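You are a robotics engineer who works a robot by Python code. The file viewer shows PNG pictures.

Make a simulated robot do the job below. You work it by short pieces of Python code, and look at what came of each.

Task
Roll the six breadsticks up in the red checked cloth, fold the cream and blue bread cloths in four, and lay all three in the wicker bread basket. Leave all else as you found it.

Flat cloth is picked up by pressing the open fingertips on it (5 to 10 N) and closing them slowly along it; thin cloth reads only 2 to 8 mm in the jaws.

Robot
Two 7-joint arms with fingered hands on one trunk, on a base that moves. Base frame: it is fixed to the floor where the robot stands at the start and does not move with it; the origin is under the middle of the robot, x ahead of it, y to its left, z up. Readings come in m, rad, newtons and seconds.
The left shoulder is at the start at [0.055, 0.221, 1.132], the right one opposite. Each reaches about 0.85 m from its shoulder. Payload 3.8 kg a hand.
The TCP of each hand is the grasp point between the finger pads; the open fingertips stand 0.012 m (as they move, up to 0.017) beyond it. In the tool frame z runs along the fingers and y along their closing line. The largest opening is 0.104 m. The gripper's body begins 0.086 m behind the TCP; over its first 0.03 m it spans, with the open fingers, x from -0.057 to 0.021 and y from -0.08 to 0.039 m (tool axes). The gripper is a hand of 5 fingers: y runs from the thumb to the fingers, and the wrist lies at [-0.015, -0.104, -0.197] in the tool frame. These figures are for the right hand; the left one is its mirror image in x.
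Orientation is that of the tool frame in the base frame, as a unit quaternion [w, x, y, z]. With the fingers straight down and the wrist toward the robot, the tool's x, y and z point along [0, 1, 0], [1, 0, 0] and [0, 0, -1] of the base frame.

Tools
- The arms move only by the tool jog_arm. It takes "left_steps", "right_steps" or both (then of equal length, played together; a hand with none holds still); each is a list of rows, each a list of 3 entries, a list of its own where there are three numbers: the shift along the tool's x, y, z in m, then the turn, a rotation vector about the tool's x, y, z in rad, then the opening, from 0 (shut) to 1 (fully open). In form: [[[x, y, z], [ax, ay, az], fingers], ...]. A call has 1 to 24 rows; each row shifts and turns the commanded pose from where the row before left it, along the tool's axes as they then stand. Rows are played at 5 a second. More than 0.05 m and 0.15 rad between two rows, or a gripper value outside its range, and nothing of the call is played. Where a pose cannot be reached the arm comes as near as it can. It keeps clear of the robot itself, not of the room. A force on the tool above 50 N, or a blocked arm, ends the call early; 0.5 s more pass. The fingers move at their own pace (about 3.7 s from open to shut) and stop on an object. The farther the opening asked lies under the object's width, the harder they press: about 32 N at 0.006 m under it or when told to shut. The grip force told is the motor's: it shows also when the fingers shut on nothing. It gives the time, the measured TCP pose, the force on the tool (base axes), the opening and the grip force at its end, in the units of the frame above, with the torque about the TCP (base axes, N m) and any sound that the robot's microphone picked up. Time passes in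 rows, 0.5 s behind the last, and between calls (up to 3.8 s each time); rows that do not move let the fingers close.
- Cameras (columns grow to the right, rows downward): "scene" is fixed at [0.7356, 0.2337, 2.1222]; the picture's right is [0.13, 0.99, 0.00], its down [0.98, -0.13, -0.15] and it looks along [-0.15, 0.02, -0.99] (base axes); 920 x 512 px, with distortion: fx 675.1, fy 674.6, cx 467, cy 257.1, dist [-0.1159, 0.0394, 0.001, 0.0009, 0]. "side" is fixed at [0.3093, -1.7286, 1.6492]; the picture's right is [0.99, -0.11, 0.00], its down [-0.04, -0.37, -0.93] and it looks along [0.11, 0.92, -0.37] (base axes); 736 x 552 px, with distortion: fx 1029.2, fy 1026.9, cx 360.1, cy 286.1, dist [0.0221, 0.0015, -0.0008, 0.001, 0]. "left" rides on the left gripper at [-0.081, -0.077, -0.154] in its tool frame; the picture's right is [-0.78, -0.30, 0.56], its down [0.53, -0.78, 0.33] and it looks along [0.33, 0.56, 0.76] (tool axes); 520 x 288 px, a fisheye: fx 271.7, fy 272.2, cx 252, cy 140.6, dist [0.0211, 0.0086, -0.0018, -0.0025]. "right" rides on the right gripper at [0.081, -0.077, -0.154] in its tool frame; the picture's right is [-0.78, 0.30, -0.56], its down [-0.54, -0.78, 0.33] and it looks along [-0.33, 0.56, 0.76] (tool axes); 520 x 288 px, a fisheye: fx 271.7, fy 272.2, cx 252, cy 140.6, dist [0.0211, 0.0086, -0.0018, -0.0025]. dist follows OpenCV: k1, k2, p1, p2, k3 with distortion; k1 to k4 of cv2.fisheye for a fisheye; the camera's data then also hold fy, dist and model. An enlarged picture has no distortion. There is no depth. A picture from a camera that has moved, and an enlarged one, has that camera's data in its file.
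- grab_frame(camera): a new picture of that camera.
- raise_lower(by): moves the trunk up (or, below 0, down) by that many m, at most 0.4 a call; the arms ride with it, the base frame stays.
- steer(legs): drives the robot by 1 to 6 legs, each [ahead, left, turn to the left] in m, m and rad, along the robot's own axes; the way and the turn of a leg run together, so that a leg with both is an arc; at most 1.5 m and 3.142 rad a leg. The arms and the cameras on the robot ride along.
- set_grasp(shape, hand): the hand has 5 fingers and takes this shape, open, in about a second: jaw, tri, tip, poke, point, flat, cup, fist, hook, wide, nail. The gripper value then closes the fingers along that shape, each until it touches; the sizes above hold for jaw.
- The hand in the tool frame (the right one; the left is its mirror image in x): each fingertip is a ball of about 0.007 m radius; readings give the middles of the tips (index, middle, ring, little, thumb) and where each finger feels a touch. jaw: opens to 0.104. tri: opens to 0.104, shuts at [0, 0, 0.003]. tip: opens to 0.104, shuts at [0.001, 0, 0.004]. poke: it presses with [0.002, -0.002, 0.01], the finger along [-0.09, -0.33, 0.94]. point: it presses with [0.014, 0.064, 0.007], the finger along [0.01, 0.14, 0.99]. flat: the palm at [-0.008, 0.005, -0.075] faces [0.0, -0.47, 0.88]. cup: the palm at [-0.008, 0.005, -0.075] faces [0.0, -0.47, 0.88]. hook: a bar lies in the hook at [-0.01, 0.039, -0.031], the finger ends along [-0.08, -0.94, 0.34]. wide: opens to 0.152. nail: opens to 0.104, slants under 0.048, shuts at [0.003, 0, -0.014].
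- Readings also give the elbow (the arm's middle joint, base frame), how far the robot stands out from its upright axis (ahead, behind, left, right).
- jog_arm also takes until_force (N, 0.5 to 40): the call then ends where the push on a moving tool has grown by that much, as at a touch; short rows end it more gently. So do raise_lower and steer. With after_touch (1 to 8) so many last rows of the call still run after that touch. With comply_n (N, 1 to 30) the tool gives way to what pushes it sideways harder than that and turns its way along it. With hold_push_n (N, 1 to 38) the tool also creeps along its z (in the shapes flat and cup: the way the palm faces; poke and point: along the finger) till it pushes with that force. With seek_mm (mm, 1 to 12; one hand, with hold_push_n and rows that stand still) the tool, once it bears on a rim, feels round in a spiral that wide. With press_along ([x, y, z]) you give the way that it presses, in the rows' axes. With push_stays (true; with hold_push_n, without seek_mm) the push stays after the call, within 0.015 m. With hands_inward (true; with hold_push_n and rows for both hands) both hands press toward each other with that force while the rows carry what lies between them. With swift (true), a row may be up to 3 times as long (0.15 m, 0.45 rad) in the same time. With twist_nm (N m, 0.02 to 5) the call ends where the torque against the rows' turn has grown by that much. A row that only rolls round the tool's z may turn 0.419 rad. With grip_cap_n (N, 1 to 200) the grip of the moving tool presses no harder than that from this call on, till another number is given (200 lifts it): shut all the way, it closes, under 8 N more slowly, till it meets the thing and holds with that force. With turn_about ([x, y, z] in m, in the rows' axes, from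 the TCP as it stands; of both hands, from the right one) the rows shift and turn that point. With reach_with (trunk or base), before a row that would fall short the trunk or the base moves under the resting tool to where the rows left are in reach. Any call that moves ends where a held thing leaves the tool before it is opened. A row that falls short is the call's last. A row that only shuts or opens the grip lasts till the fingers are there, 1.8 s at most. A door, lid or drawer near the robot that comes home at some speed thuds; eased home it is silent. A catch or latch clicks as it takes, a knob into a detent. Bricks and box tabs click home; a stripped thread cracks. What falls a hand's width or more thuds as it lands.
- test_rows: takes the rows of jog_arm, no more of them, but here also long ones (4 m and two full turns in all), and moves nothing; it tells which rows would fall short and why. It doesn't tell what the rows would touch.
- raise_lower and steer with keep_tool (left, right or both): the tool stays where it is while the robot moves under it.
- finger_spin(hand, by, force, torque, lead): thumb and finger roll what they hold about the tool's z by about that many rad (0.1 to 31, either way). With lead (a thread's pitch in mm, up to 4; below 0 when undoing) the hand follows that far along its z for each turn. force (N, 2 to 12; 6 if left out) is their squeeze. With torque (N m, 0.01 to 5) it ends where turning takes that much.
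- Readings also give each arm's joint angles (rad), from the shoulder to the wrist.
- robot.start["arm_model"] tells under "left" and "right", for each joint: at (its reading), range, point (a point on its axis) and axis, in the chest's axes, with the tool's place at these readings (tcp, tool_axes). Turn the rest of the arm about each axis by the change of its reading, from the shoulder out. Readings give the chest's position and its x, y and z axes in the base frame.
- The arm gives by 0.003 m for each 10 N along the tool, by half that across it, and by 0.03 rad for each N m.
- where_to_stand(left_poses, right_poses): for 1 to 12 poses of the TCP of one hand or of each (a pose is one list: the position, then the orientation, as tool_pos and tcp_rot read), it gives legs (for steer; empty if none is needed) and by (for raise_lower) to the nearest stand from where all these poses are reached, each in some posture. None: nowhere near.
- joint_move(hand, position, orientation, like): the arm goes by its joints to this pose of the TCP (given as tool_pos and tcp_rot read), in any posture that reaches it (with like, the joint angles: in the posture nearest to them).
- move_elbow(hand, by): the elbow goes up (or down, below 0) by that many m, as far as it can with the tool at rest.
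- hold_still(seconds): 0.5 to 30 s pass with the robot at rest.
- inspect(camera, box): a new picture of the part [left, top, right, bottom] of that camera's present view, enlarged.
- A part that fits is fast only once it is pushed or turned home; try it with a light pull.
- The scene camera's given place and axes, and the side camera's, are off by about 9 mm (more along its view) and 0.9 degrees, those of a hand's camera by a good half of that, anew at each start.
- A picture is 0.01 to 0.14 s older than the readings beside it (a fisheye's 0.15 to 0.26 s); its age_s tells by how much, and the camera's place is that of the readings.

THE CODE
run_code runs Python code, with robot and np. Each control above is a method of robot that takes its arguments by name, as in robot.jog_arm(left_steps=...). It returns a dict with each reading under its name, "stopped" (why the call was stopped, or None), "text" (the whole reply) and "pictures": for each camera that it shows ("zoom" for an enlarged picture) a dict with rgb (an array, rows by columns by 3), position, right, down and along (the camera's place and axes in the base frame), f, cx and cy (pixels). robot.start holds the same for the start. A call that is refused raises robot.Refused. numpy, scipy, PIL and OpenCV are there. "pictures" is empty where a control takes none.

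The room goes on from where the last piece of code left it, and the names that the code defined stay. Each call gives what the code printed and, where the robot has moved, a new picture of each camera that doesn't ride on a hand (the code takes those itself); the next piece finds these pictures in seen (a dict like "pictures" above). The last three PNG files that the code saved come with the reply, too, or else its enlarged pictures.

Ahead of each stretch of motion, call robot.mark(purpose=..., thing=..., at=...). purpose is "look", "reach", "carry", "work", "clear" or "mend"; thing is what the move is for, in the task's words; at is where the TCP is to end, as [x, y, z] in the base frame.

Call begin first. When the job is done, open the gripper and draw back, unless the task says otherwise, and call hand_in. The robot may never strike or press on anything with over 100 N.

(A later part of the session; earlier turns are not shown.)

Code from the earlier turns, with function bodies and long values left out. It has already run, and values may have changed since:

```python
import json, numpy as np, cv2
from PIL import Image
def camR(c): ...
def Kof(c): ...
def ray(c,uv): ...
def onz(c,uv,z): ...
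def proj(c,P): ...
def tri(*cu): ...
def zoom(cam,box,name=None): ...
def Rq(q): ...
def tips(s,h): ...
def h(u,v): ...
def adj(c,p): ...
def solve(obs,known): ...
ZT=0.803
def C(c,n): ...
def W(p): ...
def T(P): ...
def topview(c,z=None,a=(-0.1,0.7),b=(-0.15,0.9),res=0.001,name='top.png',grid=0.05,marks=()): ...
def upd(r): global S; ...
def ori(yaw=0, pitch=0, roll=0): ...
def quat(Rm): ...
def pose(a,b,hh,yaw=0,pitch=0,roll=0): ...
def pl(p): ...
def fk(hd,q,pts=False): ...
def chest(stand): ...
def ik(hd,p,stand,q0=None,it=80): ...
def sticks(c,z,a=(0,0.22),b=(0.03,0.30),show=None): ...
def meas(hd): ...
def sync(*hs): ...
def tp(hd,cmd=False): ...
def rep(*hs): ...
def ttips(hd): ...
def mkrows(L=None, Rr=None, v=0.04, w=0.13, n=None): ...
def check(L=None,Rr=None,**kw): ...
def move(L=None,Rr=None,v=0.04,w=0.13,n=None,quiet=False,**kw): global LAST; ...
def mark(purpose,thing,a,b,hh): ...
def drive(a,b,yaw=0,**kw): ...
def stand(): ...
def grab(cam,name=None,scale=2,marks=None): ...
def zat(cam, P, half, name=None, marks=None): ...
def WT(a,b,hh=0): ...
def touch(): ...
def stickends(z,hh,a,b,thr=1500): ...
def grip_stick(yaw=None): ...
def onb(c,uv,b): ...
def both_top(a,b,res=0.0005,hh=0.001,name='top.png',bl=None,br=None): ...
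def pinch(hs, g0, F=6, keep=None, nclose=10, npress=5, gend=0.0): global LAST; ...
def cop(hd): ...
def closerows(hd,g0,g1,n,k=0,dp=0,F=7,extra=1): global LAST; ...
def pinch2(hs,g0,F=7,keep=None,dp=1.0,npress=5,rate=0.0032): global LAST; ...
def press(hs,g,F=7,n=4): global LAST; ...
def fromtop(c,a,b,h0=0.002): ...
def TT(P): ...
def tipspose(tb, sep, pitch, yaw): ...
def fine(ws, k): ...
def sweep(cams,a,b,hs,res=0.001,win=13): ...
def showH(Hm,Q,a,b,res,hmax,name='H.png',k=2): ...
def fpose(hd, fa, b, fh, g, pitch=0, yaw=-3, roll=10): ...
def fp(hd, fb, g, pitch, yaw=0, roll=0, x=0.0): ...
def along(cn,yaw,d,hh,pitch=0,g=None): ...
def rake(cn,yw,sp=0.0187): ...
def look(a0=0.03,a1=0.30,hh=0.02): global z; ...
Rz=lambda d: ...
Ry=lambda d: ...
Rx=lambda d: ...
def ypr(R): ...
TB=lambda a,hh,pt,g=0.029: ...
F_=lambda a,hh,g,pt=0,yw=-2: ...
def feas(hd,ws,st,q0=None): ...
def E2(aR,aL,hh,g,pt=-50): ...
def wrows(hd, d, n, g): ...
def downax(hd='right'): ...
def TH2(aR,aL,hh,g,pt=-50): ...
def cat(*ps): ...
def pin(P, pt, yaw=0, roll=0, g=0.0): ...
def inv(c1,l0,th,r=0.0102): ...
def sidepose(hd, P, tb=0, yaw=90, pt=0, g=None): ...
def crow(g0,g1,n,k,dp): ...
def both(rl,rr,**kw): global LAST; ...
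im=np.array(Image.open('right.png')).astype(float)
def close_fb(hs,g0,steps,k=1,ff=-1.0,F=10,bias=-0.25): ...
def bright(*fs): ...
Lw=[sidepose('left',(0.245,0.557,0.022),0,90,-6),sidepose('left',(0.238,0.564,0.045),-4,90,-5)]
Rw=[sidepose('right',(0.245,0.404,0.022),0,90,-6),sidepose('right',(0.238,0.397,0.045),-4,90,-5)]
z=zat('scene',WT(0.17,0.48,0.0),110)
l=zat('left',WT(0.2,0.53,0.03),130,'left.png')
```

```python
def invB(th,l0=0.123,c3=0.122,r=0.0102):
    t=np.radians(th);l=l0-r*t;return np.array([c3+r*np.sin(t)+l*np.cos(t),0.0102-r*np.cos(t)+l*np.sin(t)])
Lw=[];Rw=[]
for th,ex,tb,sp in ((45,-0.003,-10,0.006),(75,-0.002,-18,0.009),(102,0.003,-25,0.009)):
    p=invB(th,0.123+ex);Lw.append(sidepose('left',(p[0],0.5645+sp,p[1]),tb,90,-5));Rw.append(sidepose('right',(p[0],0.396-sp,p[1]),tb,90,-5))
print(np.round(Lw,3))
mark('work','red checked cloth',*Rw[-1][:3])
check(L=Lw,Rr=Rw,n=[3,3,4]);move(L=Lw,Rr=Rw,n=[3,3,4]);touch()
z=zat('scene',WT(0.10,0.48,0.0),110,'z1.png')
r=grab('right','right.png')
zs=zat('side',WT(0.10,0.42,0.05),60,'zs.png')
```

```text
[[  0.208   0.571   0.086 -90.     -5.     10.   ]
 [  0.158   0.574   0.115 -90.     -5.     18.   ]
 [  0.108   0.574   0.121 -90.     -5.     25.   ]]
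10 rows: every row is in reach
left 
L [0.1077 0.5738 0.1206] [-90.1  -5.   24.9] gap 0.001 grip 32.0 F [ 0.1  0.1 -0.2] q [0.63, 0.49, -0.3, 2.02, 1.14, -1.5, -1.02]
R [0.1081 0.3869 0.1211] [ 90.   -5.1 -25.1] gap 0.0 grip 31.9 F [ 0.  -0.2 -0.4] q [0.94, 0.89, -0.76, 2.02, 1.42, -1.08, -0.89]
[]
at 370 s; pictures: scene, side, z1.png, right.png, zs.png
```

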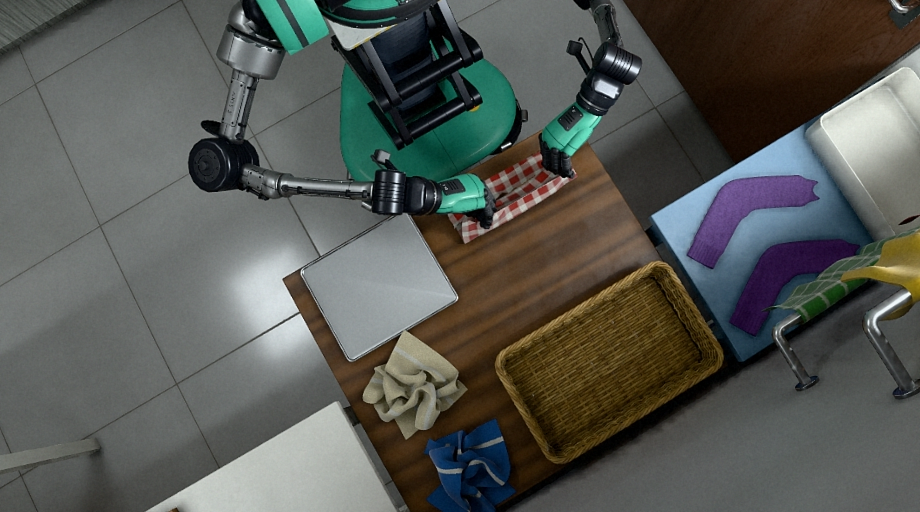

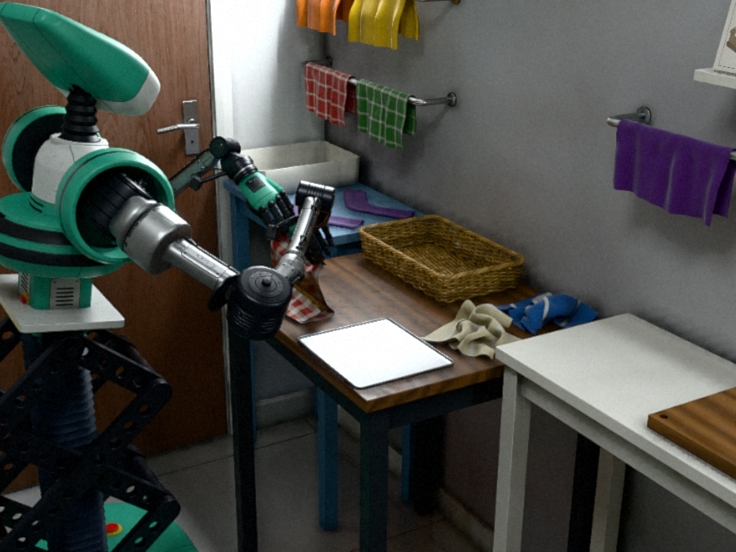

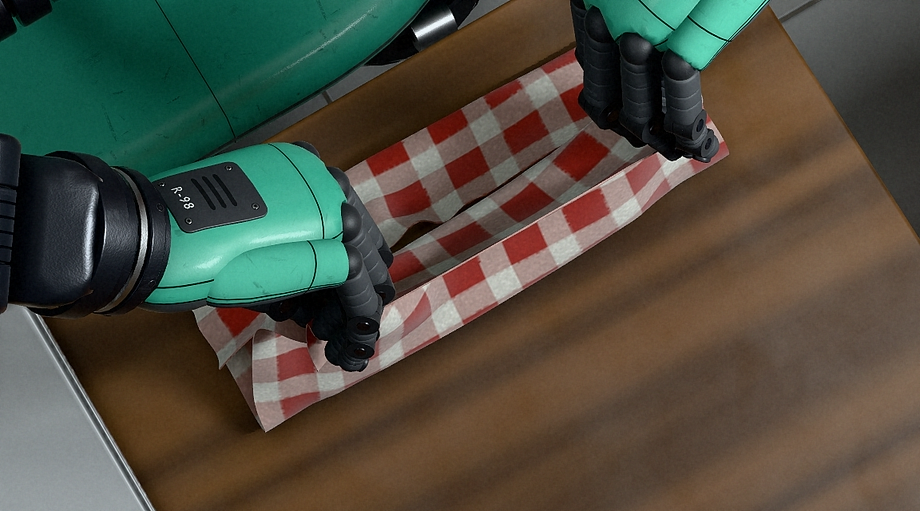

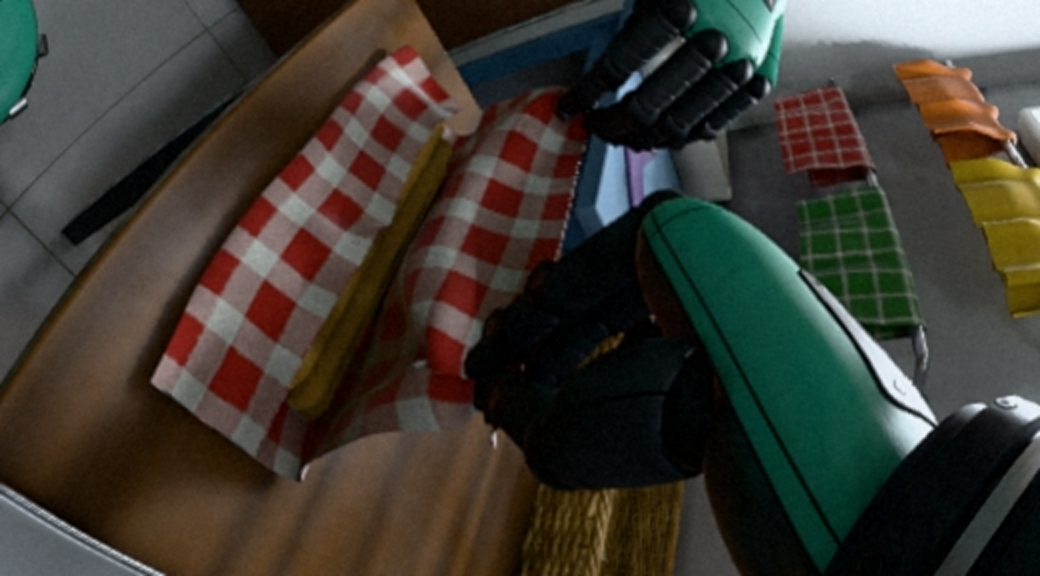

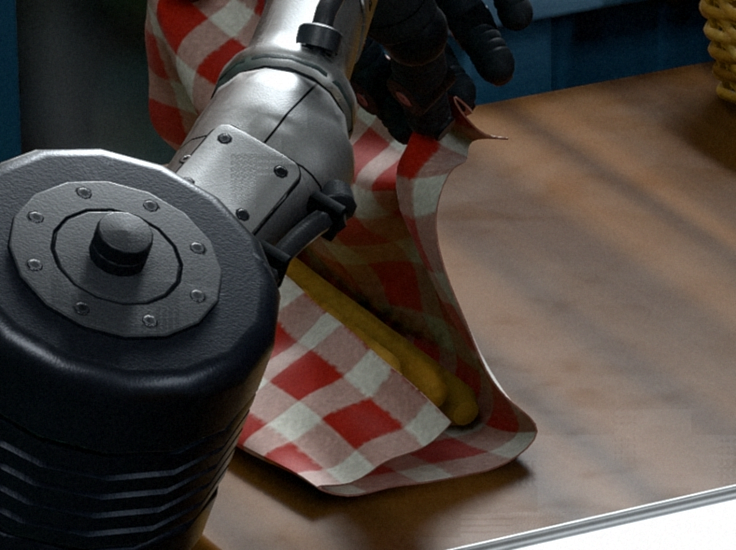

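```python
def views():
    global r,l
    r=zat('right',WT(0.085,0.39,0.02),60,'right.png');l=zat('left',WT(0.085,0.575,0.02),60,'left.png');bright('right.png','left.png')
    return np.hstack([np.array(Image.open('left.png')),np.array(Image.open('right.png'))])
v0=views()
Lw=[sidepose('left',(0.102,0.575,0.130),-30,90,-5)];Rw=[sidepose('right',(0.102,0.386,0.130),-30,90,-5)]
move(L=Lw,Rr=Rw,n=[4]);touch()
v1=views();Image.fromarray(np.vstack([v0,v1])).save('v.png')
z=zat('scene',WT(0.10,0.48,0.0),110);topview(z,ZT+0.015,(0.0,0.18),(0.30,0.68),0.0004,'top.png',0.02)
zs=zat('side',WT(0.10,0.42,0.05),60,'zs.png')
```

```text
L [0.0998 0.5755 0.132 ] [-90.2  -4.9  30.3] gap 0.001 grip 32.1 F [ 0.5  0.1 -0.4] q [0.58, 0.52, -0.27, 2.11, 1.12, -1.46, -1.04]
R [0.0996 0.3863 0.1333] [ 90.   -5.1 -30. ] gap 0.0 grip 31.7 F [ 0.5 -0.1 -0.2] q [0.91, 0.95, -0.73, 2.11, 1.37, -1.03, -0.87]
[]
at 373 s; pictures: scene, side, v.png, top.png, zs.png
```

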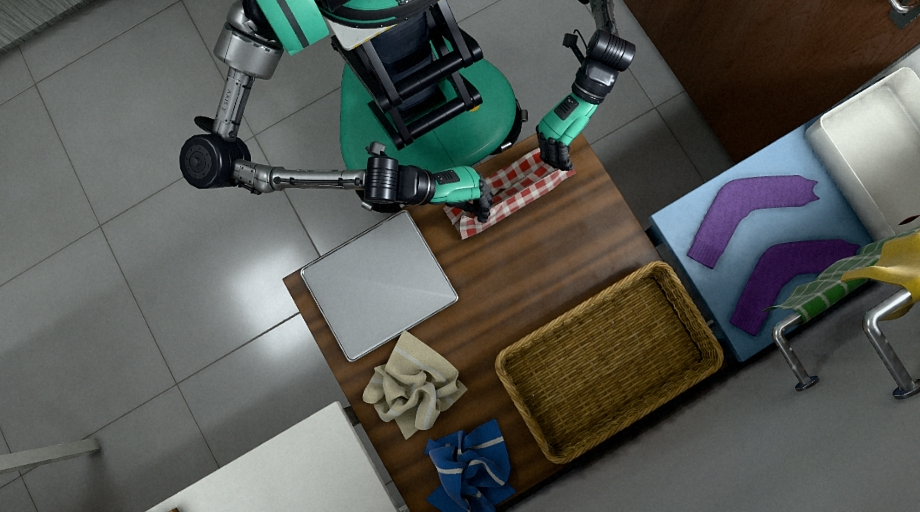

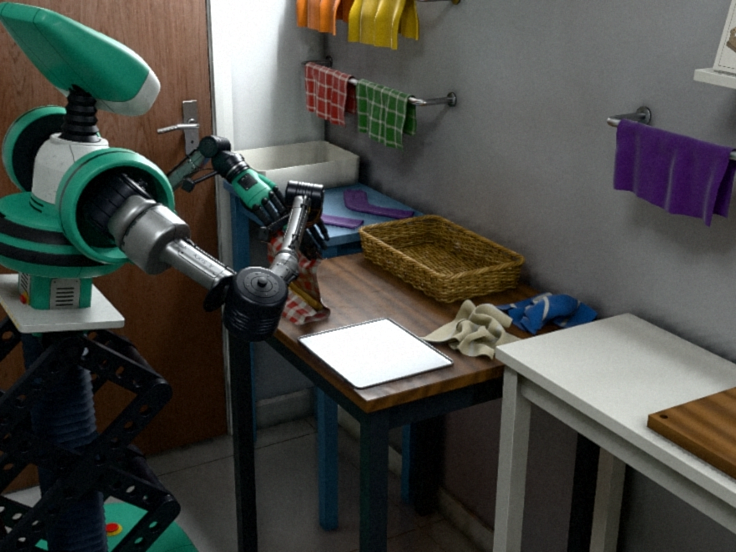

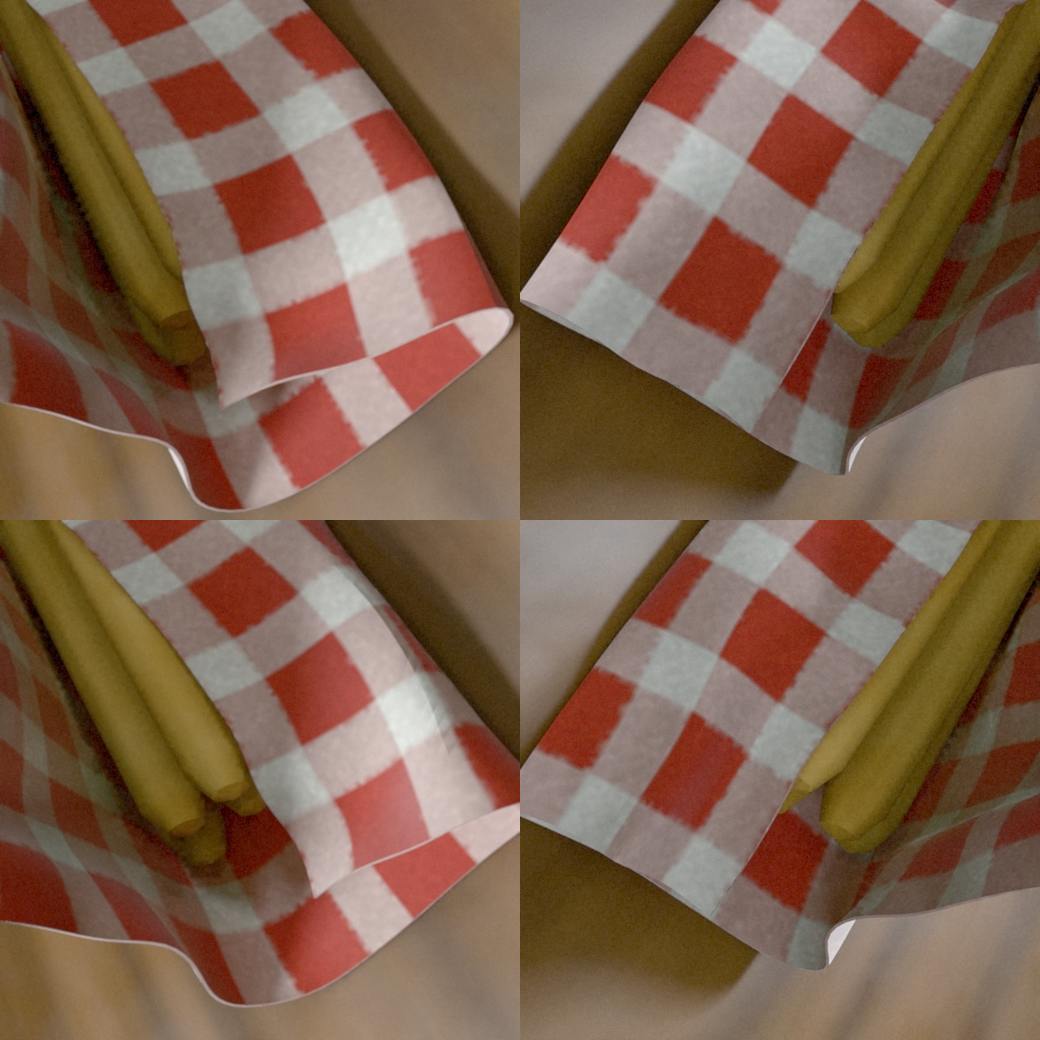

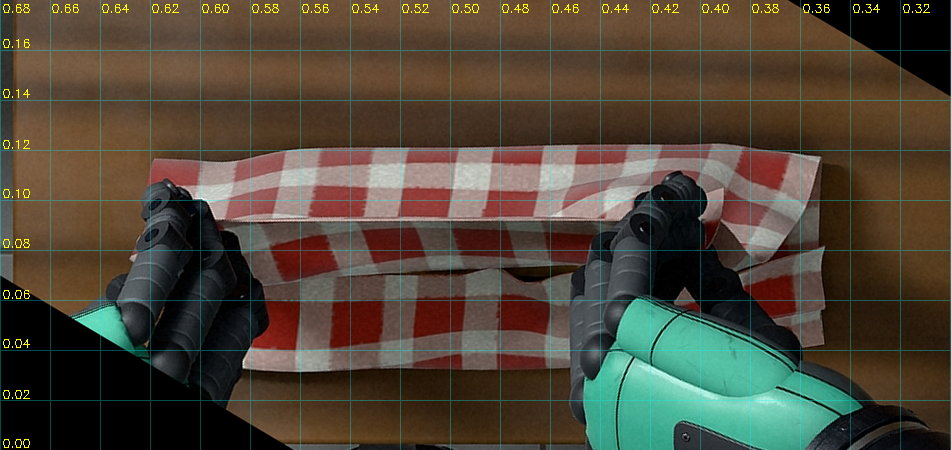

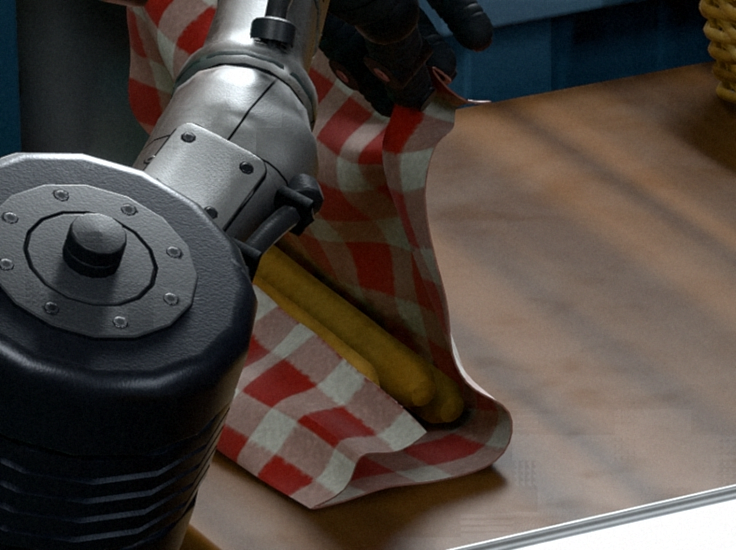

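```python
pts=[((0.070,0.120),-34),((0.043,0.099),-38),((0.024,0.068),-42),((0.020,0.040),-45)]
Lw=[sidepose('left',(p[0],0.575,p[1]),tb,90,-5) for p,tb in pts];Rw=[sidepose('right',(p[0],0.386,p[1]),tb,90,-5) for p,tb in pts]
check(L=Lw,Rr=Rw,n=[2,2,2,3])
```

```text
9 rows: every row is in reach
left
at 377 s; pictures: scene, side
```

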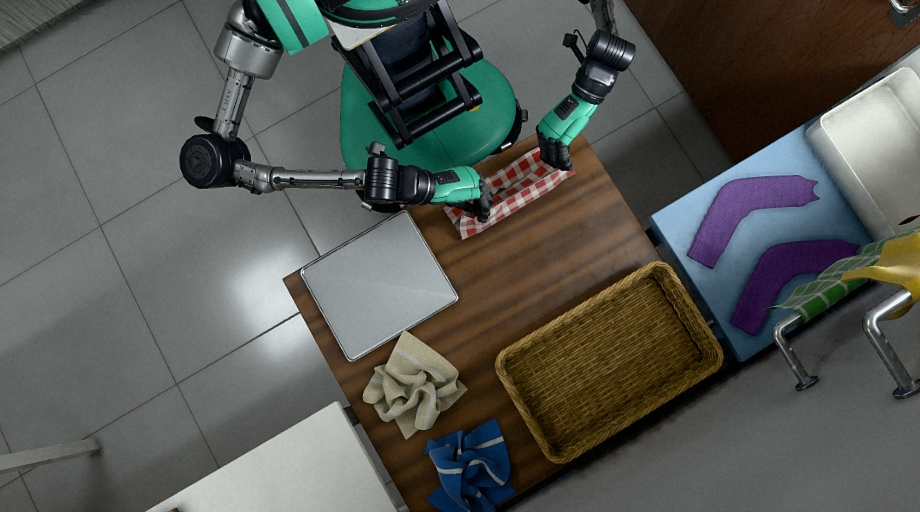

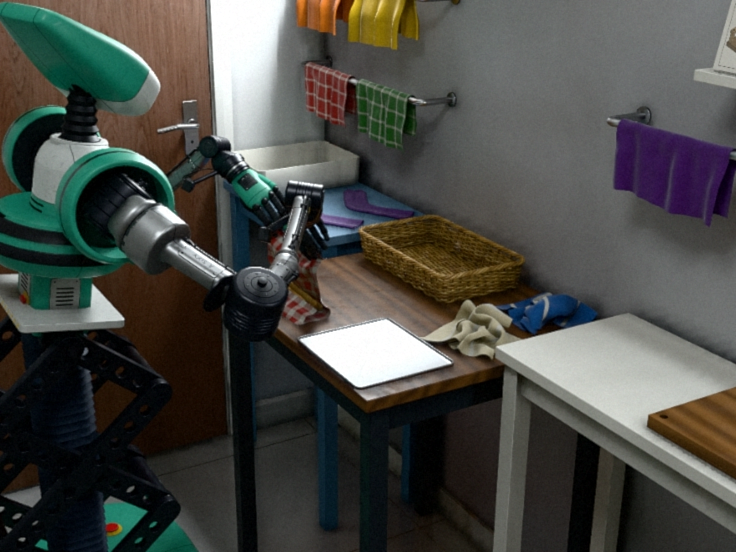

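```python
mark('work','red checked cloth',*Rw[-1][:3])
move(L=Lw,Rr=Rw,n=[2,2,2,3]);touch();print(ttips('right'))
z=zat('scene',WT(0.06,0.48,0.0),110);topview(z,ZT+0.025,(-0.04,0.16),(0.30,0.68),0.0004,'top.png',0.02)
r=zat('right',WT(0.05,0.40,0.03),110,'right.png');l=zat('left',WT(0.05,0.56,0.03),110,'left.png');bright('right.png','left.png')
Image.fromarray(np.hstack([np.array(Image.open('left.png')),np.array(Image.open('right.png'))])).save('v.png')
zs=zat('side',WT(0.06,0.40,0.03),50,'zs.png')
```

```text
L [0.0174 0.5757 0.0415] [-90.1  -4.6  45.3] gap 0.001 grip 31.6 F [-0.3  0.4 -0.5] q [-0.11, 0.61, -0.18, 2.43, 0.87, -0.96, -1.32]
R [0.0168 0.3863 0.0417] [ 89.7  -5.4 -44.7] gap 0.0 grip 31.6 F [ 0.5 -0.1 -0.5] q [0.4, 1.2, -0.78, 2.43, 0.7, -0.53, -0.68]
[]
[[0.0153 0.3954 0.033 ]
 [0.0253 0.3884 0.0489]
 [0.0369 0.3869 0.0619]
 [0.0392 0.3877 0.0803]
 [0.0146 0.3869 0.0406]]
at 380 s; pictures: scene, side, left.png, v.png, zs.png
```

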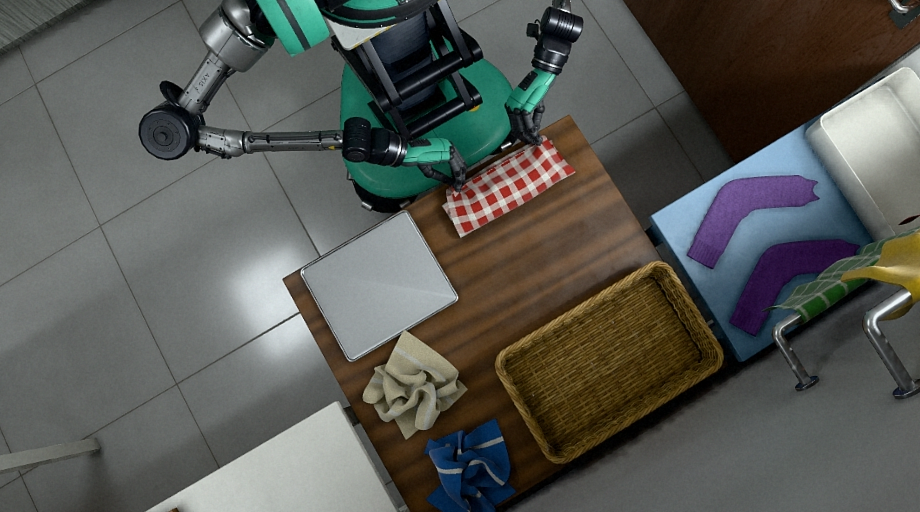

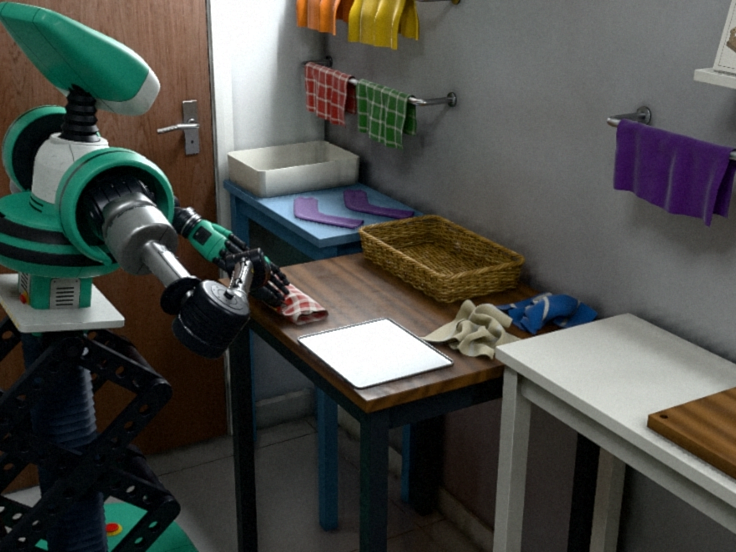

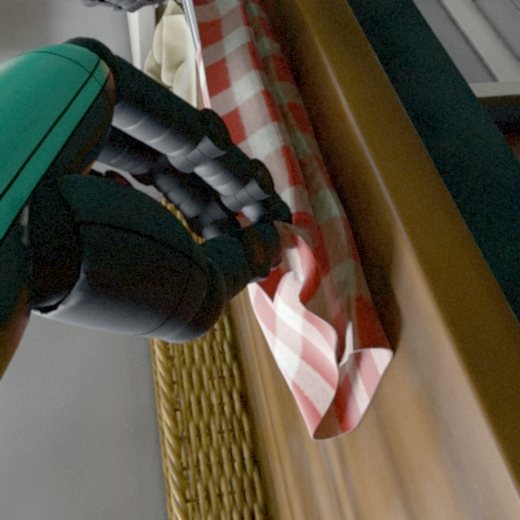

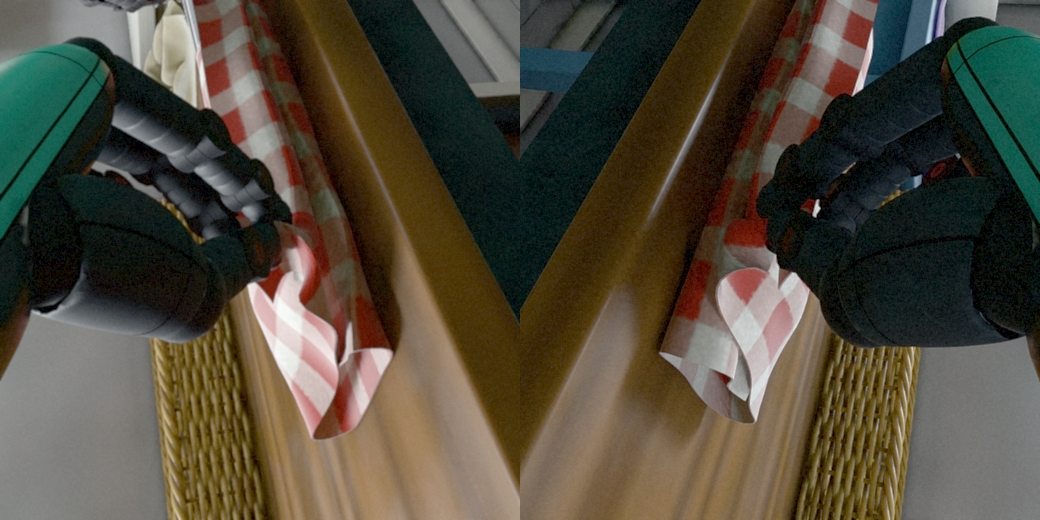

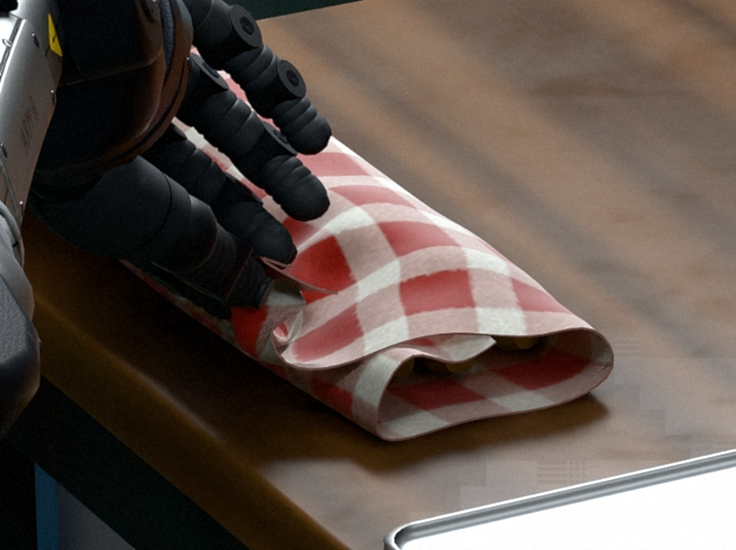

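```python
z=zat('scene',WT(0.06,0.48,0.0),100,'z1.png');topview(z,ZT+0.025,(-0.04,0.16),(0.30,0.68),0.0004,'top.png',0.02)
```

```text
at 384 s; pictures: z1.png, top.png
```

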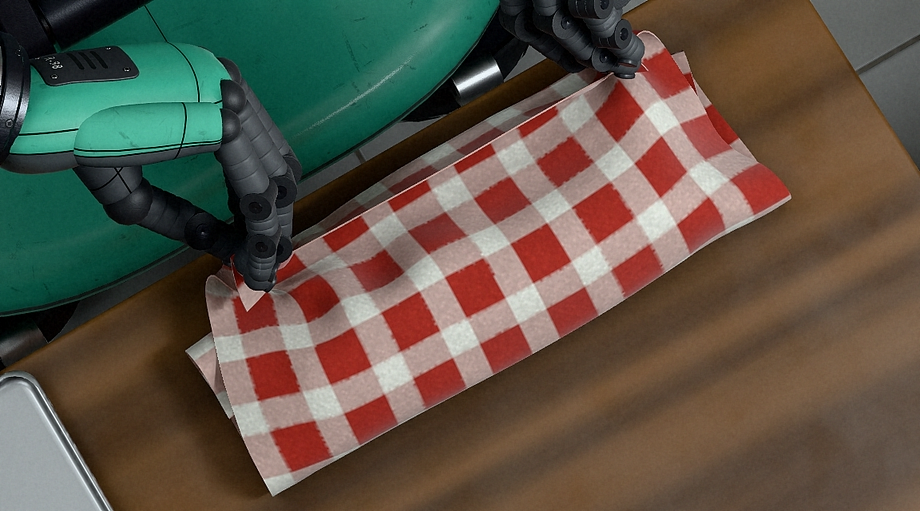

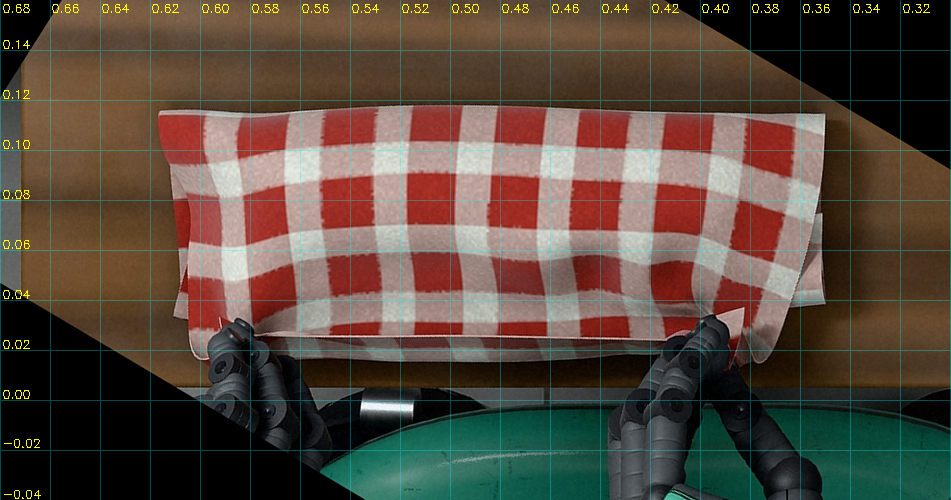

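```python
def SP(a,hh,tb,db=0,g=None,yaw=90): return [sidepose('left',(a,0.575+db,hh),tb,yaw,-5,g)],[sidepose('right',(a,0.386-db,hh),tb,yaw,-5,g)]
ps=[SP(0.011,0.021,-45),SP(0.008,0.019,-45,0.002,0.014),SP(-0.022,0.010,-42,0.004),SP(-0.022,0.05,-20,0.03,0.04,75)]
check(**cat(*ps),n=[2,3,3,4])
```

```text
13 rows: every row is in reach
left
at 388 s; pictures: scene, side
```

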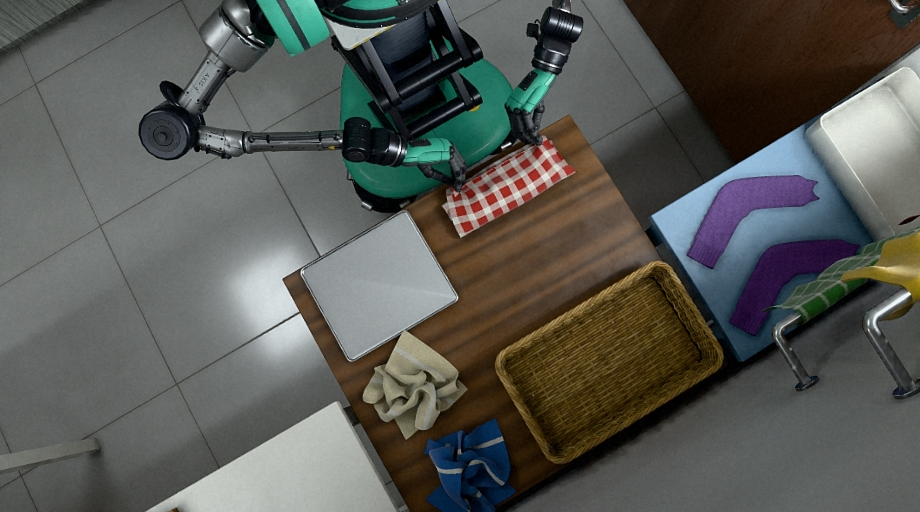

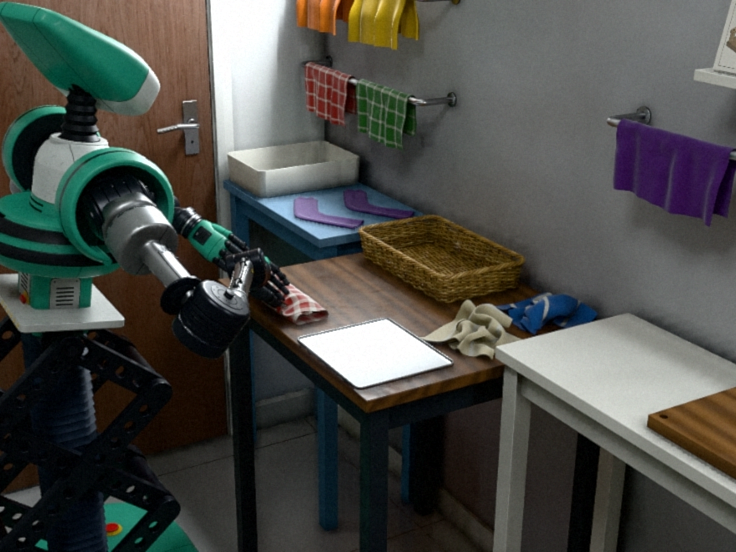

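```python
ps=[SP(0.011,0.023,-45),SP(0.009,0.022,-45,0.002,0.014),SP(-0.022,0.015,-42,0.004)]
mark('work','red checked cloth',-0.022,0.382,0.018)
move(**cat(*ps),n=[2,3,3]);touch()
z=zat('scene',WT(0.06,0.48,0.0),100);topview(z,ZT+0.015,(-0.04,0.16),(0.30,0.68),0.0004,'top.png',0.02)
r=zat('right',WT(0.04,0.42,0.02),110,'right.png');l=zat('left',WT(0.04,0.54,0.02),110,'left.png');bright('right.png','left.png')
Image.fromarray(np.hstack([np.array(Image.open('left.png')),np.array(Image.open('right.png'))])).save('v.png')
zs=zat('side',WT(0.05,0.40,0.02),50,'zs.png');topview(z,ZT+0.015,(-0.04,0.16),(0.30,0.68),0.0004,'top.png',0.02)
```

```text
L [-0.0244  0.5798  0.017 ] [-89.9  -4.9  42.2] gap 0.0161 grip 0.2 F [ 0.1  0.6 -0.3] q [-0.29, 0.64, -0.14, 2.49, 0.87, -0.92, -1.35]
R [-0.0252  0.3817  0.0176] [ 89.7  -5.4 -42.2] gap 0.0135 grip 0.1 F [ 0.2 -0.3 -0.3] q [0.24, 1.28, -0.76, 2.49, 0.55, -0.48, -0.56]
[]
at 391 s; pictures: scene, side, v.png, zs.png, top.png
```

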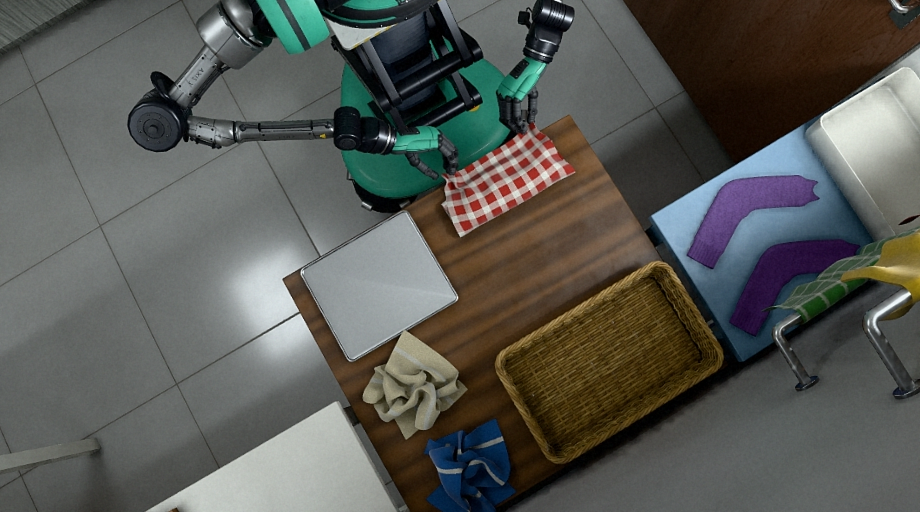

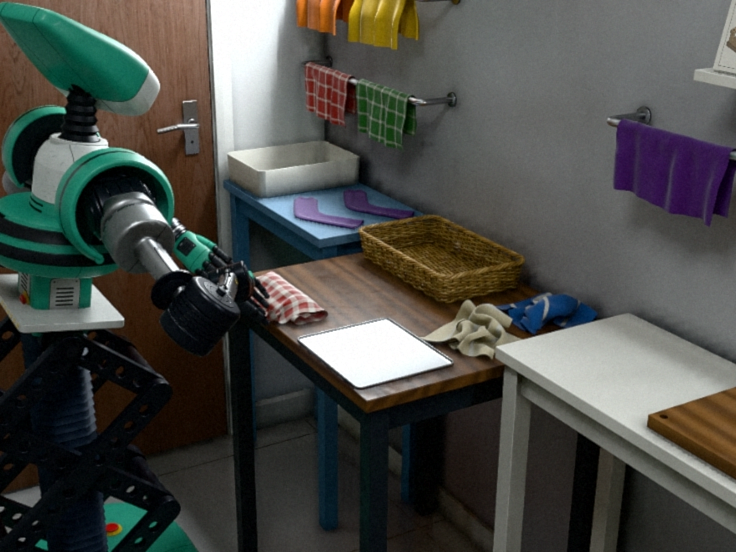

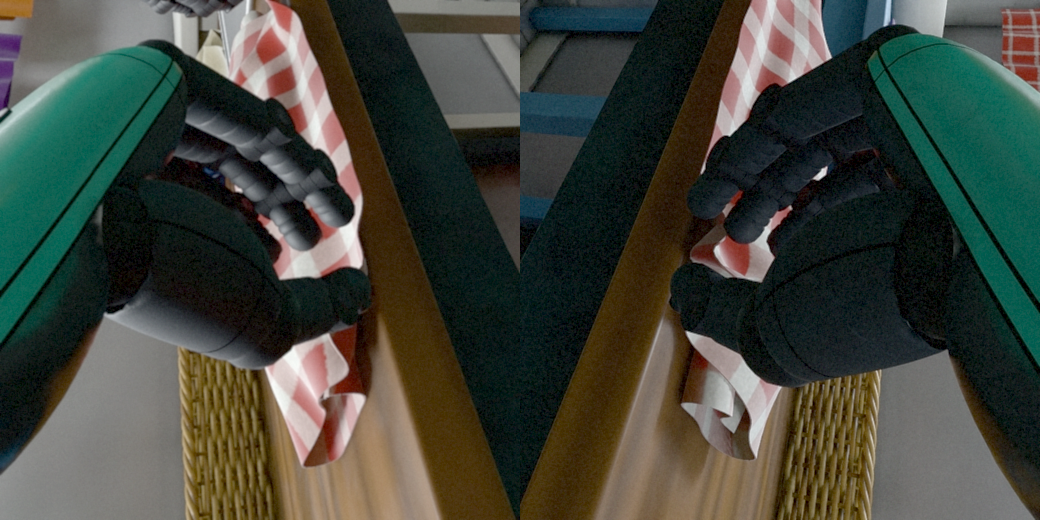

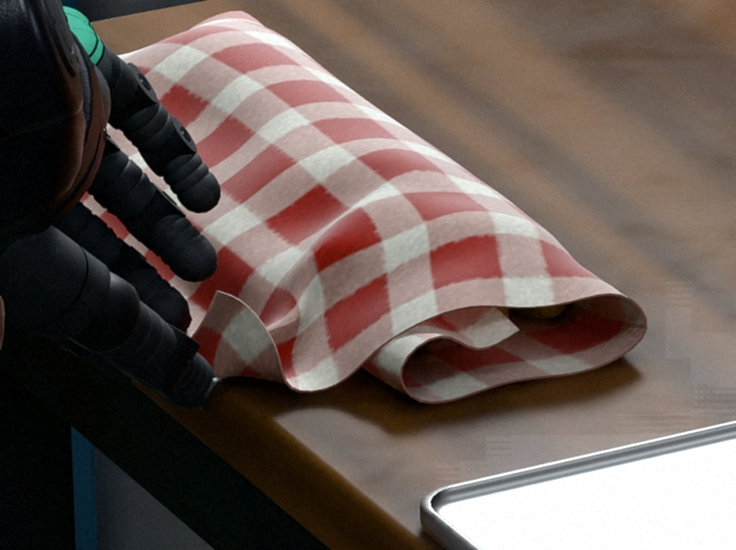

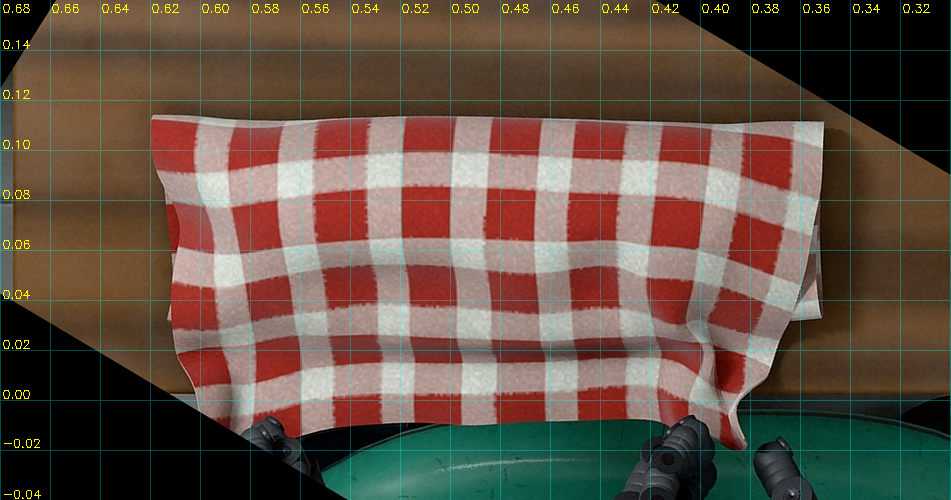

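```python
mark('reach','rolled breadsticks',0.071,0.40,0.013)
p1=SP(-0.012,0.055,-20,0.015,0.094,68)
Lw=p1[0]+[(0.045,0.577,0.07,-18,-3,-8),(0.072,0.566,0.052,0,-1,-9)];Rw=p1[1]+[(0.045,0.388,0.07,18,-3,8),(0.072,0.400,0.052,0,-1,9)]
out_,_=mkrows(Lw,Rw,n=[4,7,4]);t_=robot.test_rows(left_steps=out_['left'],right_steps=out_['right'])['text'].split('fingertips at')[0];print(t_)
if 'short' not in t_:
    move(L=Lw,Rr=Rw,n=[4,7,4]);print(ttips('left'));print(ttips('right'))
z=zat('scene',WT(0.06,0.48,0.0),100);topview(z,ZT+0.015,(-0.04,0.16),(0.30,0.68),0.0004,'top.png',0.02,marks=np.r_[ttips('left'),ttips('right')])
zs=zat('side',WT(0.06,0.40,0.03),50,'zs.png')
zb=zat('scene',WT(0.47,0.48,0.0),150);topview(zb,ZT+0.07,(0.32,0.62),(0.25,0.71),0.0005,'bas.png',0.02)
```

```text
every row is in reach
left 
L [0.0726 0.5662 0.0503] [ 0.  -1.  -9.1] gap 0.0944 grip 0.1 F [-0.2  0.1  0.5] q [0.31, 0.2, -0.38, 2.23, 0.1, -1.63, 0.53]
R [0.072  0.4007 0.0513] [ 0.2 -1.   9.1] gap 0.0936 grip 0.0 F [ 0.  -0.2 -0.2] q [0.62, 0.62, -0.72, 2.23, 0.38, -1.54, 1.0]
[[0.1264 0.5603 0.0488]
 [0.1266 0.5766 0.0453]
 [0.1276 0.5943 0.0459]
 [0.1257 0.6117 0.0613]
 [0.0177 0.5657 0.0465]]
[[0.1253 0.4072 0.049 ]
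 [0.1261 0.3904 0.0466]
 [0.1269 0.3737 0.0467]
 [0.1257 0.3553 0.063 ]
 [0.0172 0.4007 0.047 ]]
at 395 s; pictures: scene, side, top.png, zs.png, bas.png
```

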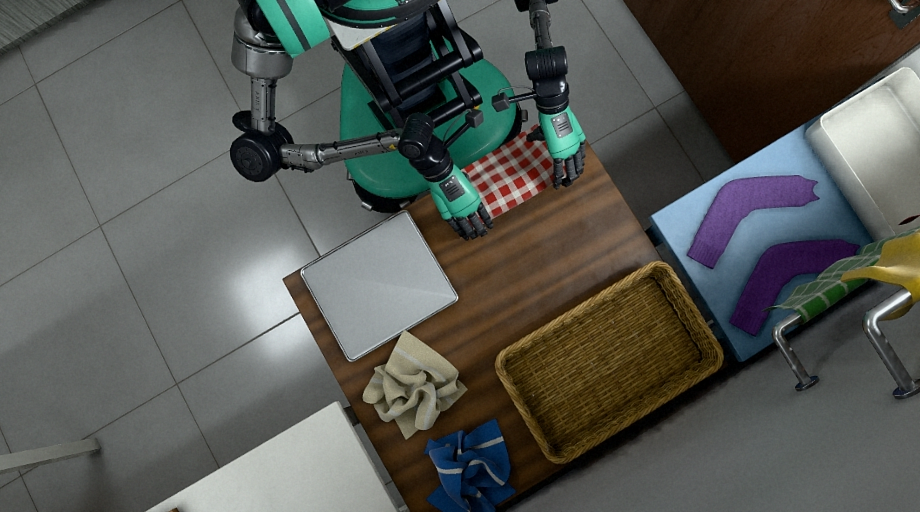

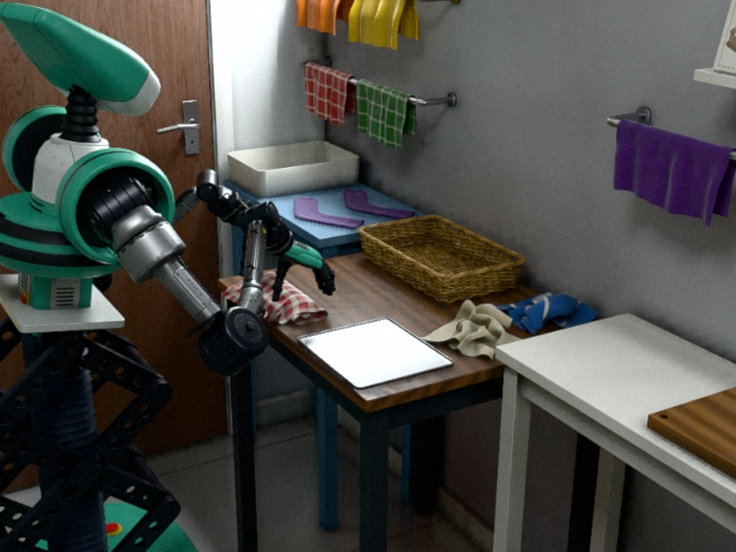

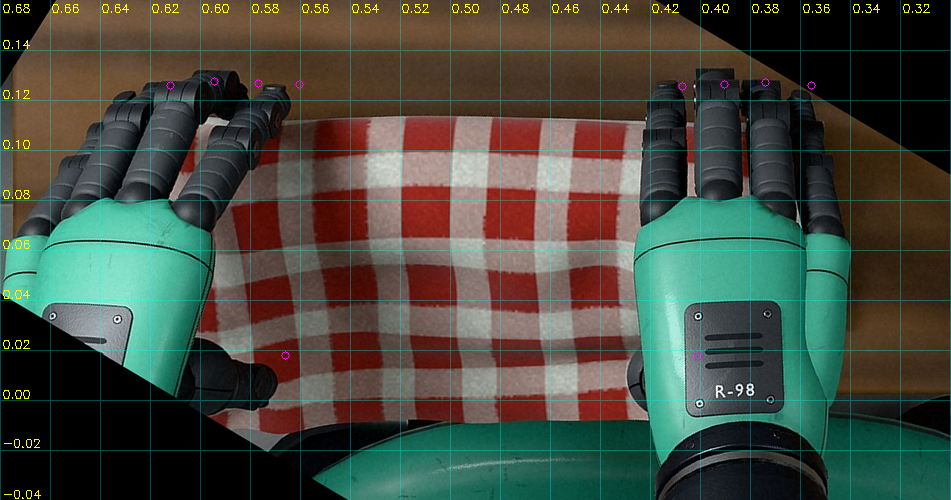

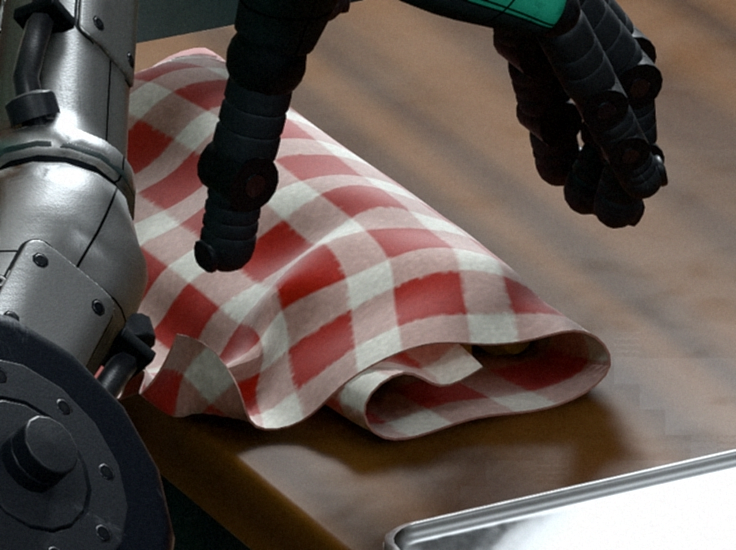

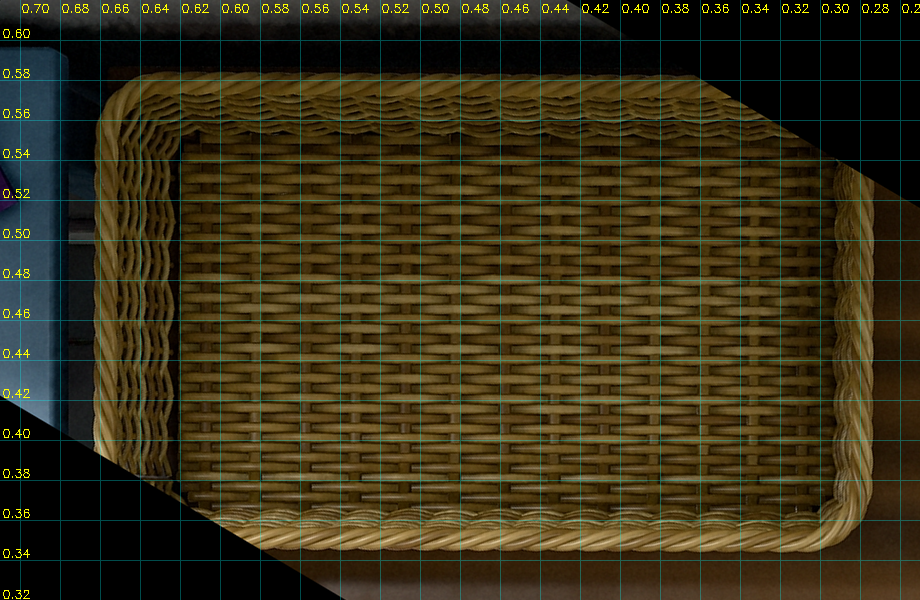

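```python
move(L=[(0.072,0.566,0.0168,0,-1,-9)],Rr=[(0.072,0.400,0.0165,0,-1,9)],n=[4]);touch()
move(L=[(0.075,0.566,0.0168,0,-1,-9,0.0)],Rr=[(0.075,0.400,0.0165,0,-1,9,0.0)],n=[9],grip_cap_n=6);touch()
def roll_views(P=(0.07,0.40,0.03),a=(-0.04,0.16),hh=0.02):
    global z,r,l,zs
    r=zat('right',WT(P[0],P[1]+0.03,P[2]),120,'right.png');l=zat('left',WT(P[0],P[1]+0.135,P[2]),120,'left.png');bright('right.png','left.png')
    Image.fromarray(np.hstack([np.array(Image.open('left.png')),np.array(Image.open('right.png'))])).save('v.png')
    zs=zat('side',WT(*P),50,'zs.png')
    z=zat('scene',WT(P[0],0.48,P[2]),100);topview(z,ZT+hh,a,(0.30,0.68),0.0004,'top.png',0.02)
roll_views()
```

```text
L [0.0721 0.5659 0.0155] [-0.2 -1.1 -9.1] gap 0.0944 grip 0.1 F [-0.1  0.2  0.2] q [0.24, 0.22, -0.39, 2.19, 0.08, -1.52, 0.53]
R [0.071  0.401  0.0162] [ 0.2 -1.1  9.1] gap 0.0936 grip 0.0 F [ 0.3 -0.5  0.1] q [0.56, 0.64, -0.75, 2.19, 0.31, -1.44, 1.0]
[]
L [0.0741 0.566  0.0165] [-0.2 -1.2 -9. ] gap 0.0619 grip 6.2 F [-0.4  0.7  1.2] q [0.25, 0.22, -0.38, 2.19, 0.08, -1.52, 0.53]
R [0.0747 0.4005 0.0166] [ 0.4 -1.1  9.1] gap 0.0676 grip 5.6 F [-0.3 -1.   1.9] q [0.56, 0.63, -0.75, 2.17, 0.32, -1.44, 1.0]
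['left_touch: [[-0.0059, 0.0324, 0.0047], [0.0084, 0.0297, 0.0049], -, -, [-0.0007, -0.0371, 0.0027]]', 'right_touch: [[0.0053, 0.0303, 0.0055], [-0.0105, 0.0301, 0.0036], -, -, [-0.0008, -0.0398, 0.0043]]']
at 401 s; pictures: scene, side, v.png, zs.png, top.png
```

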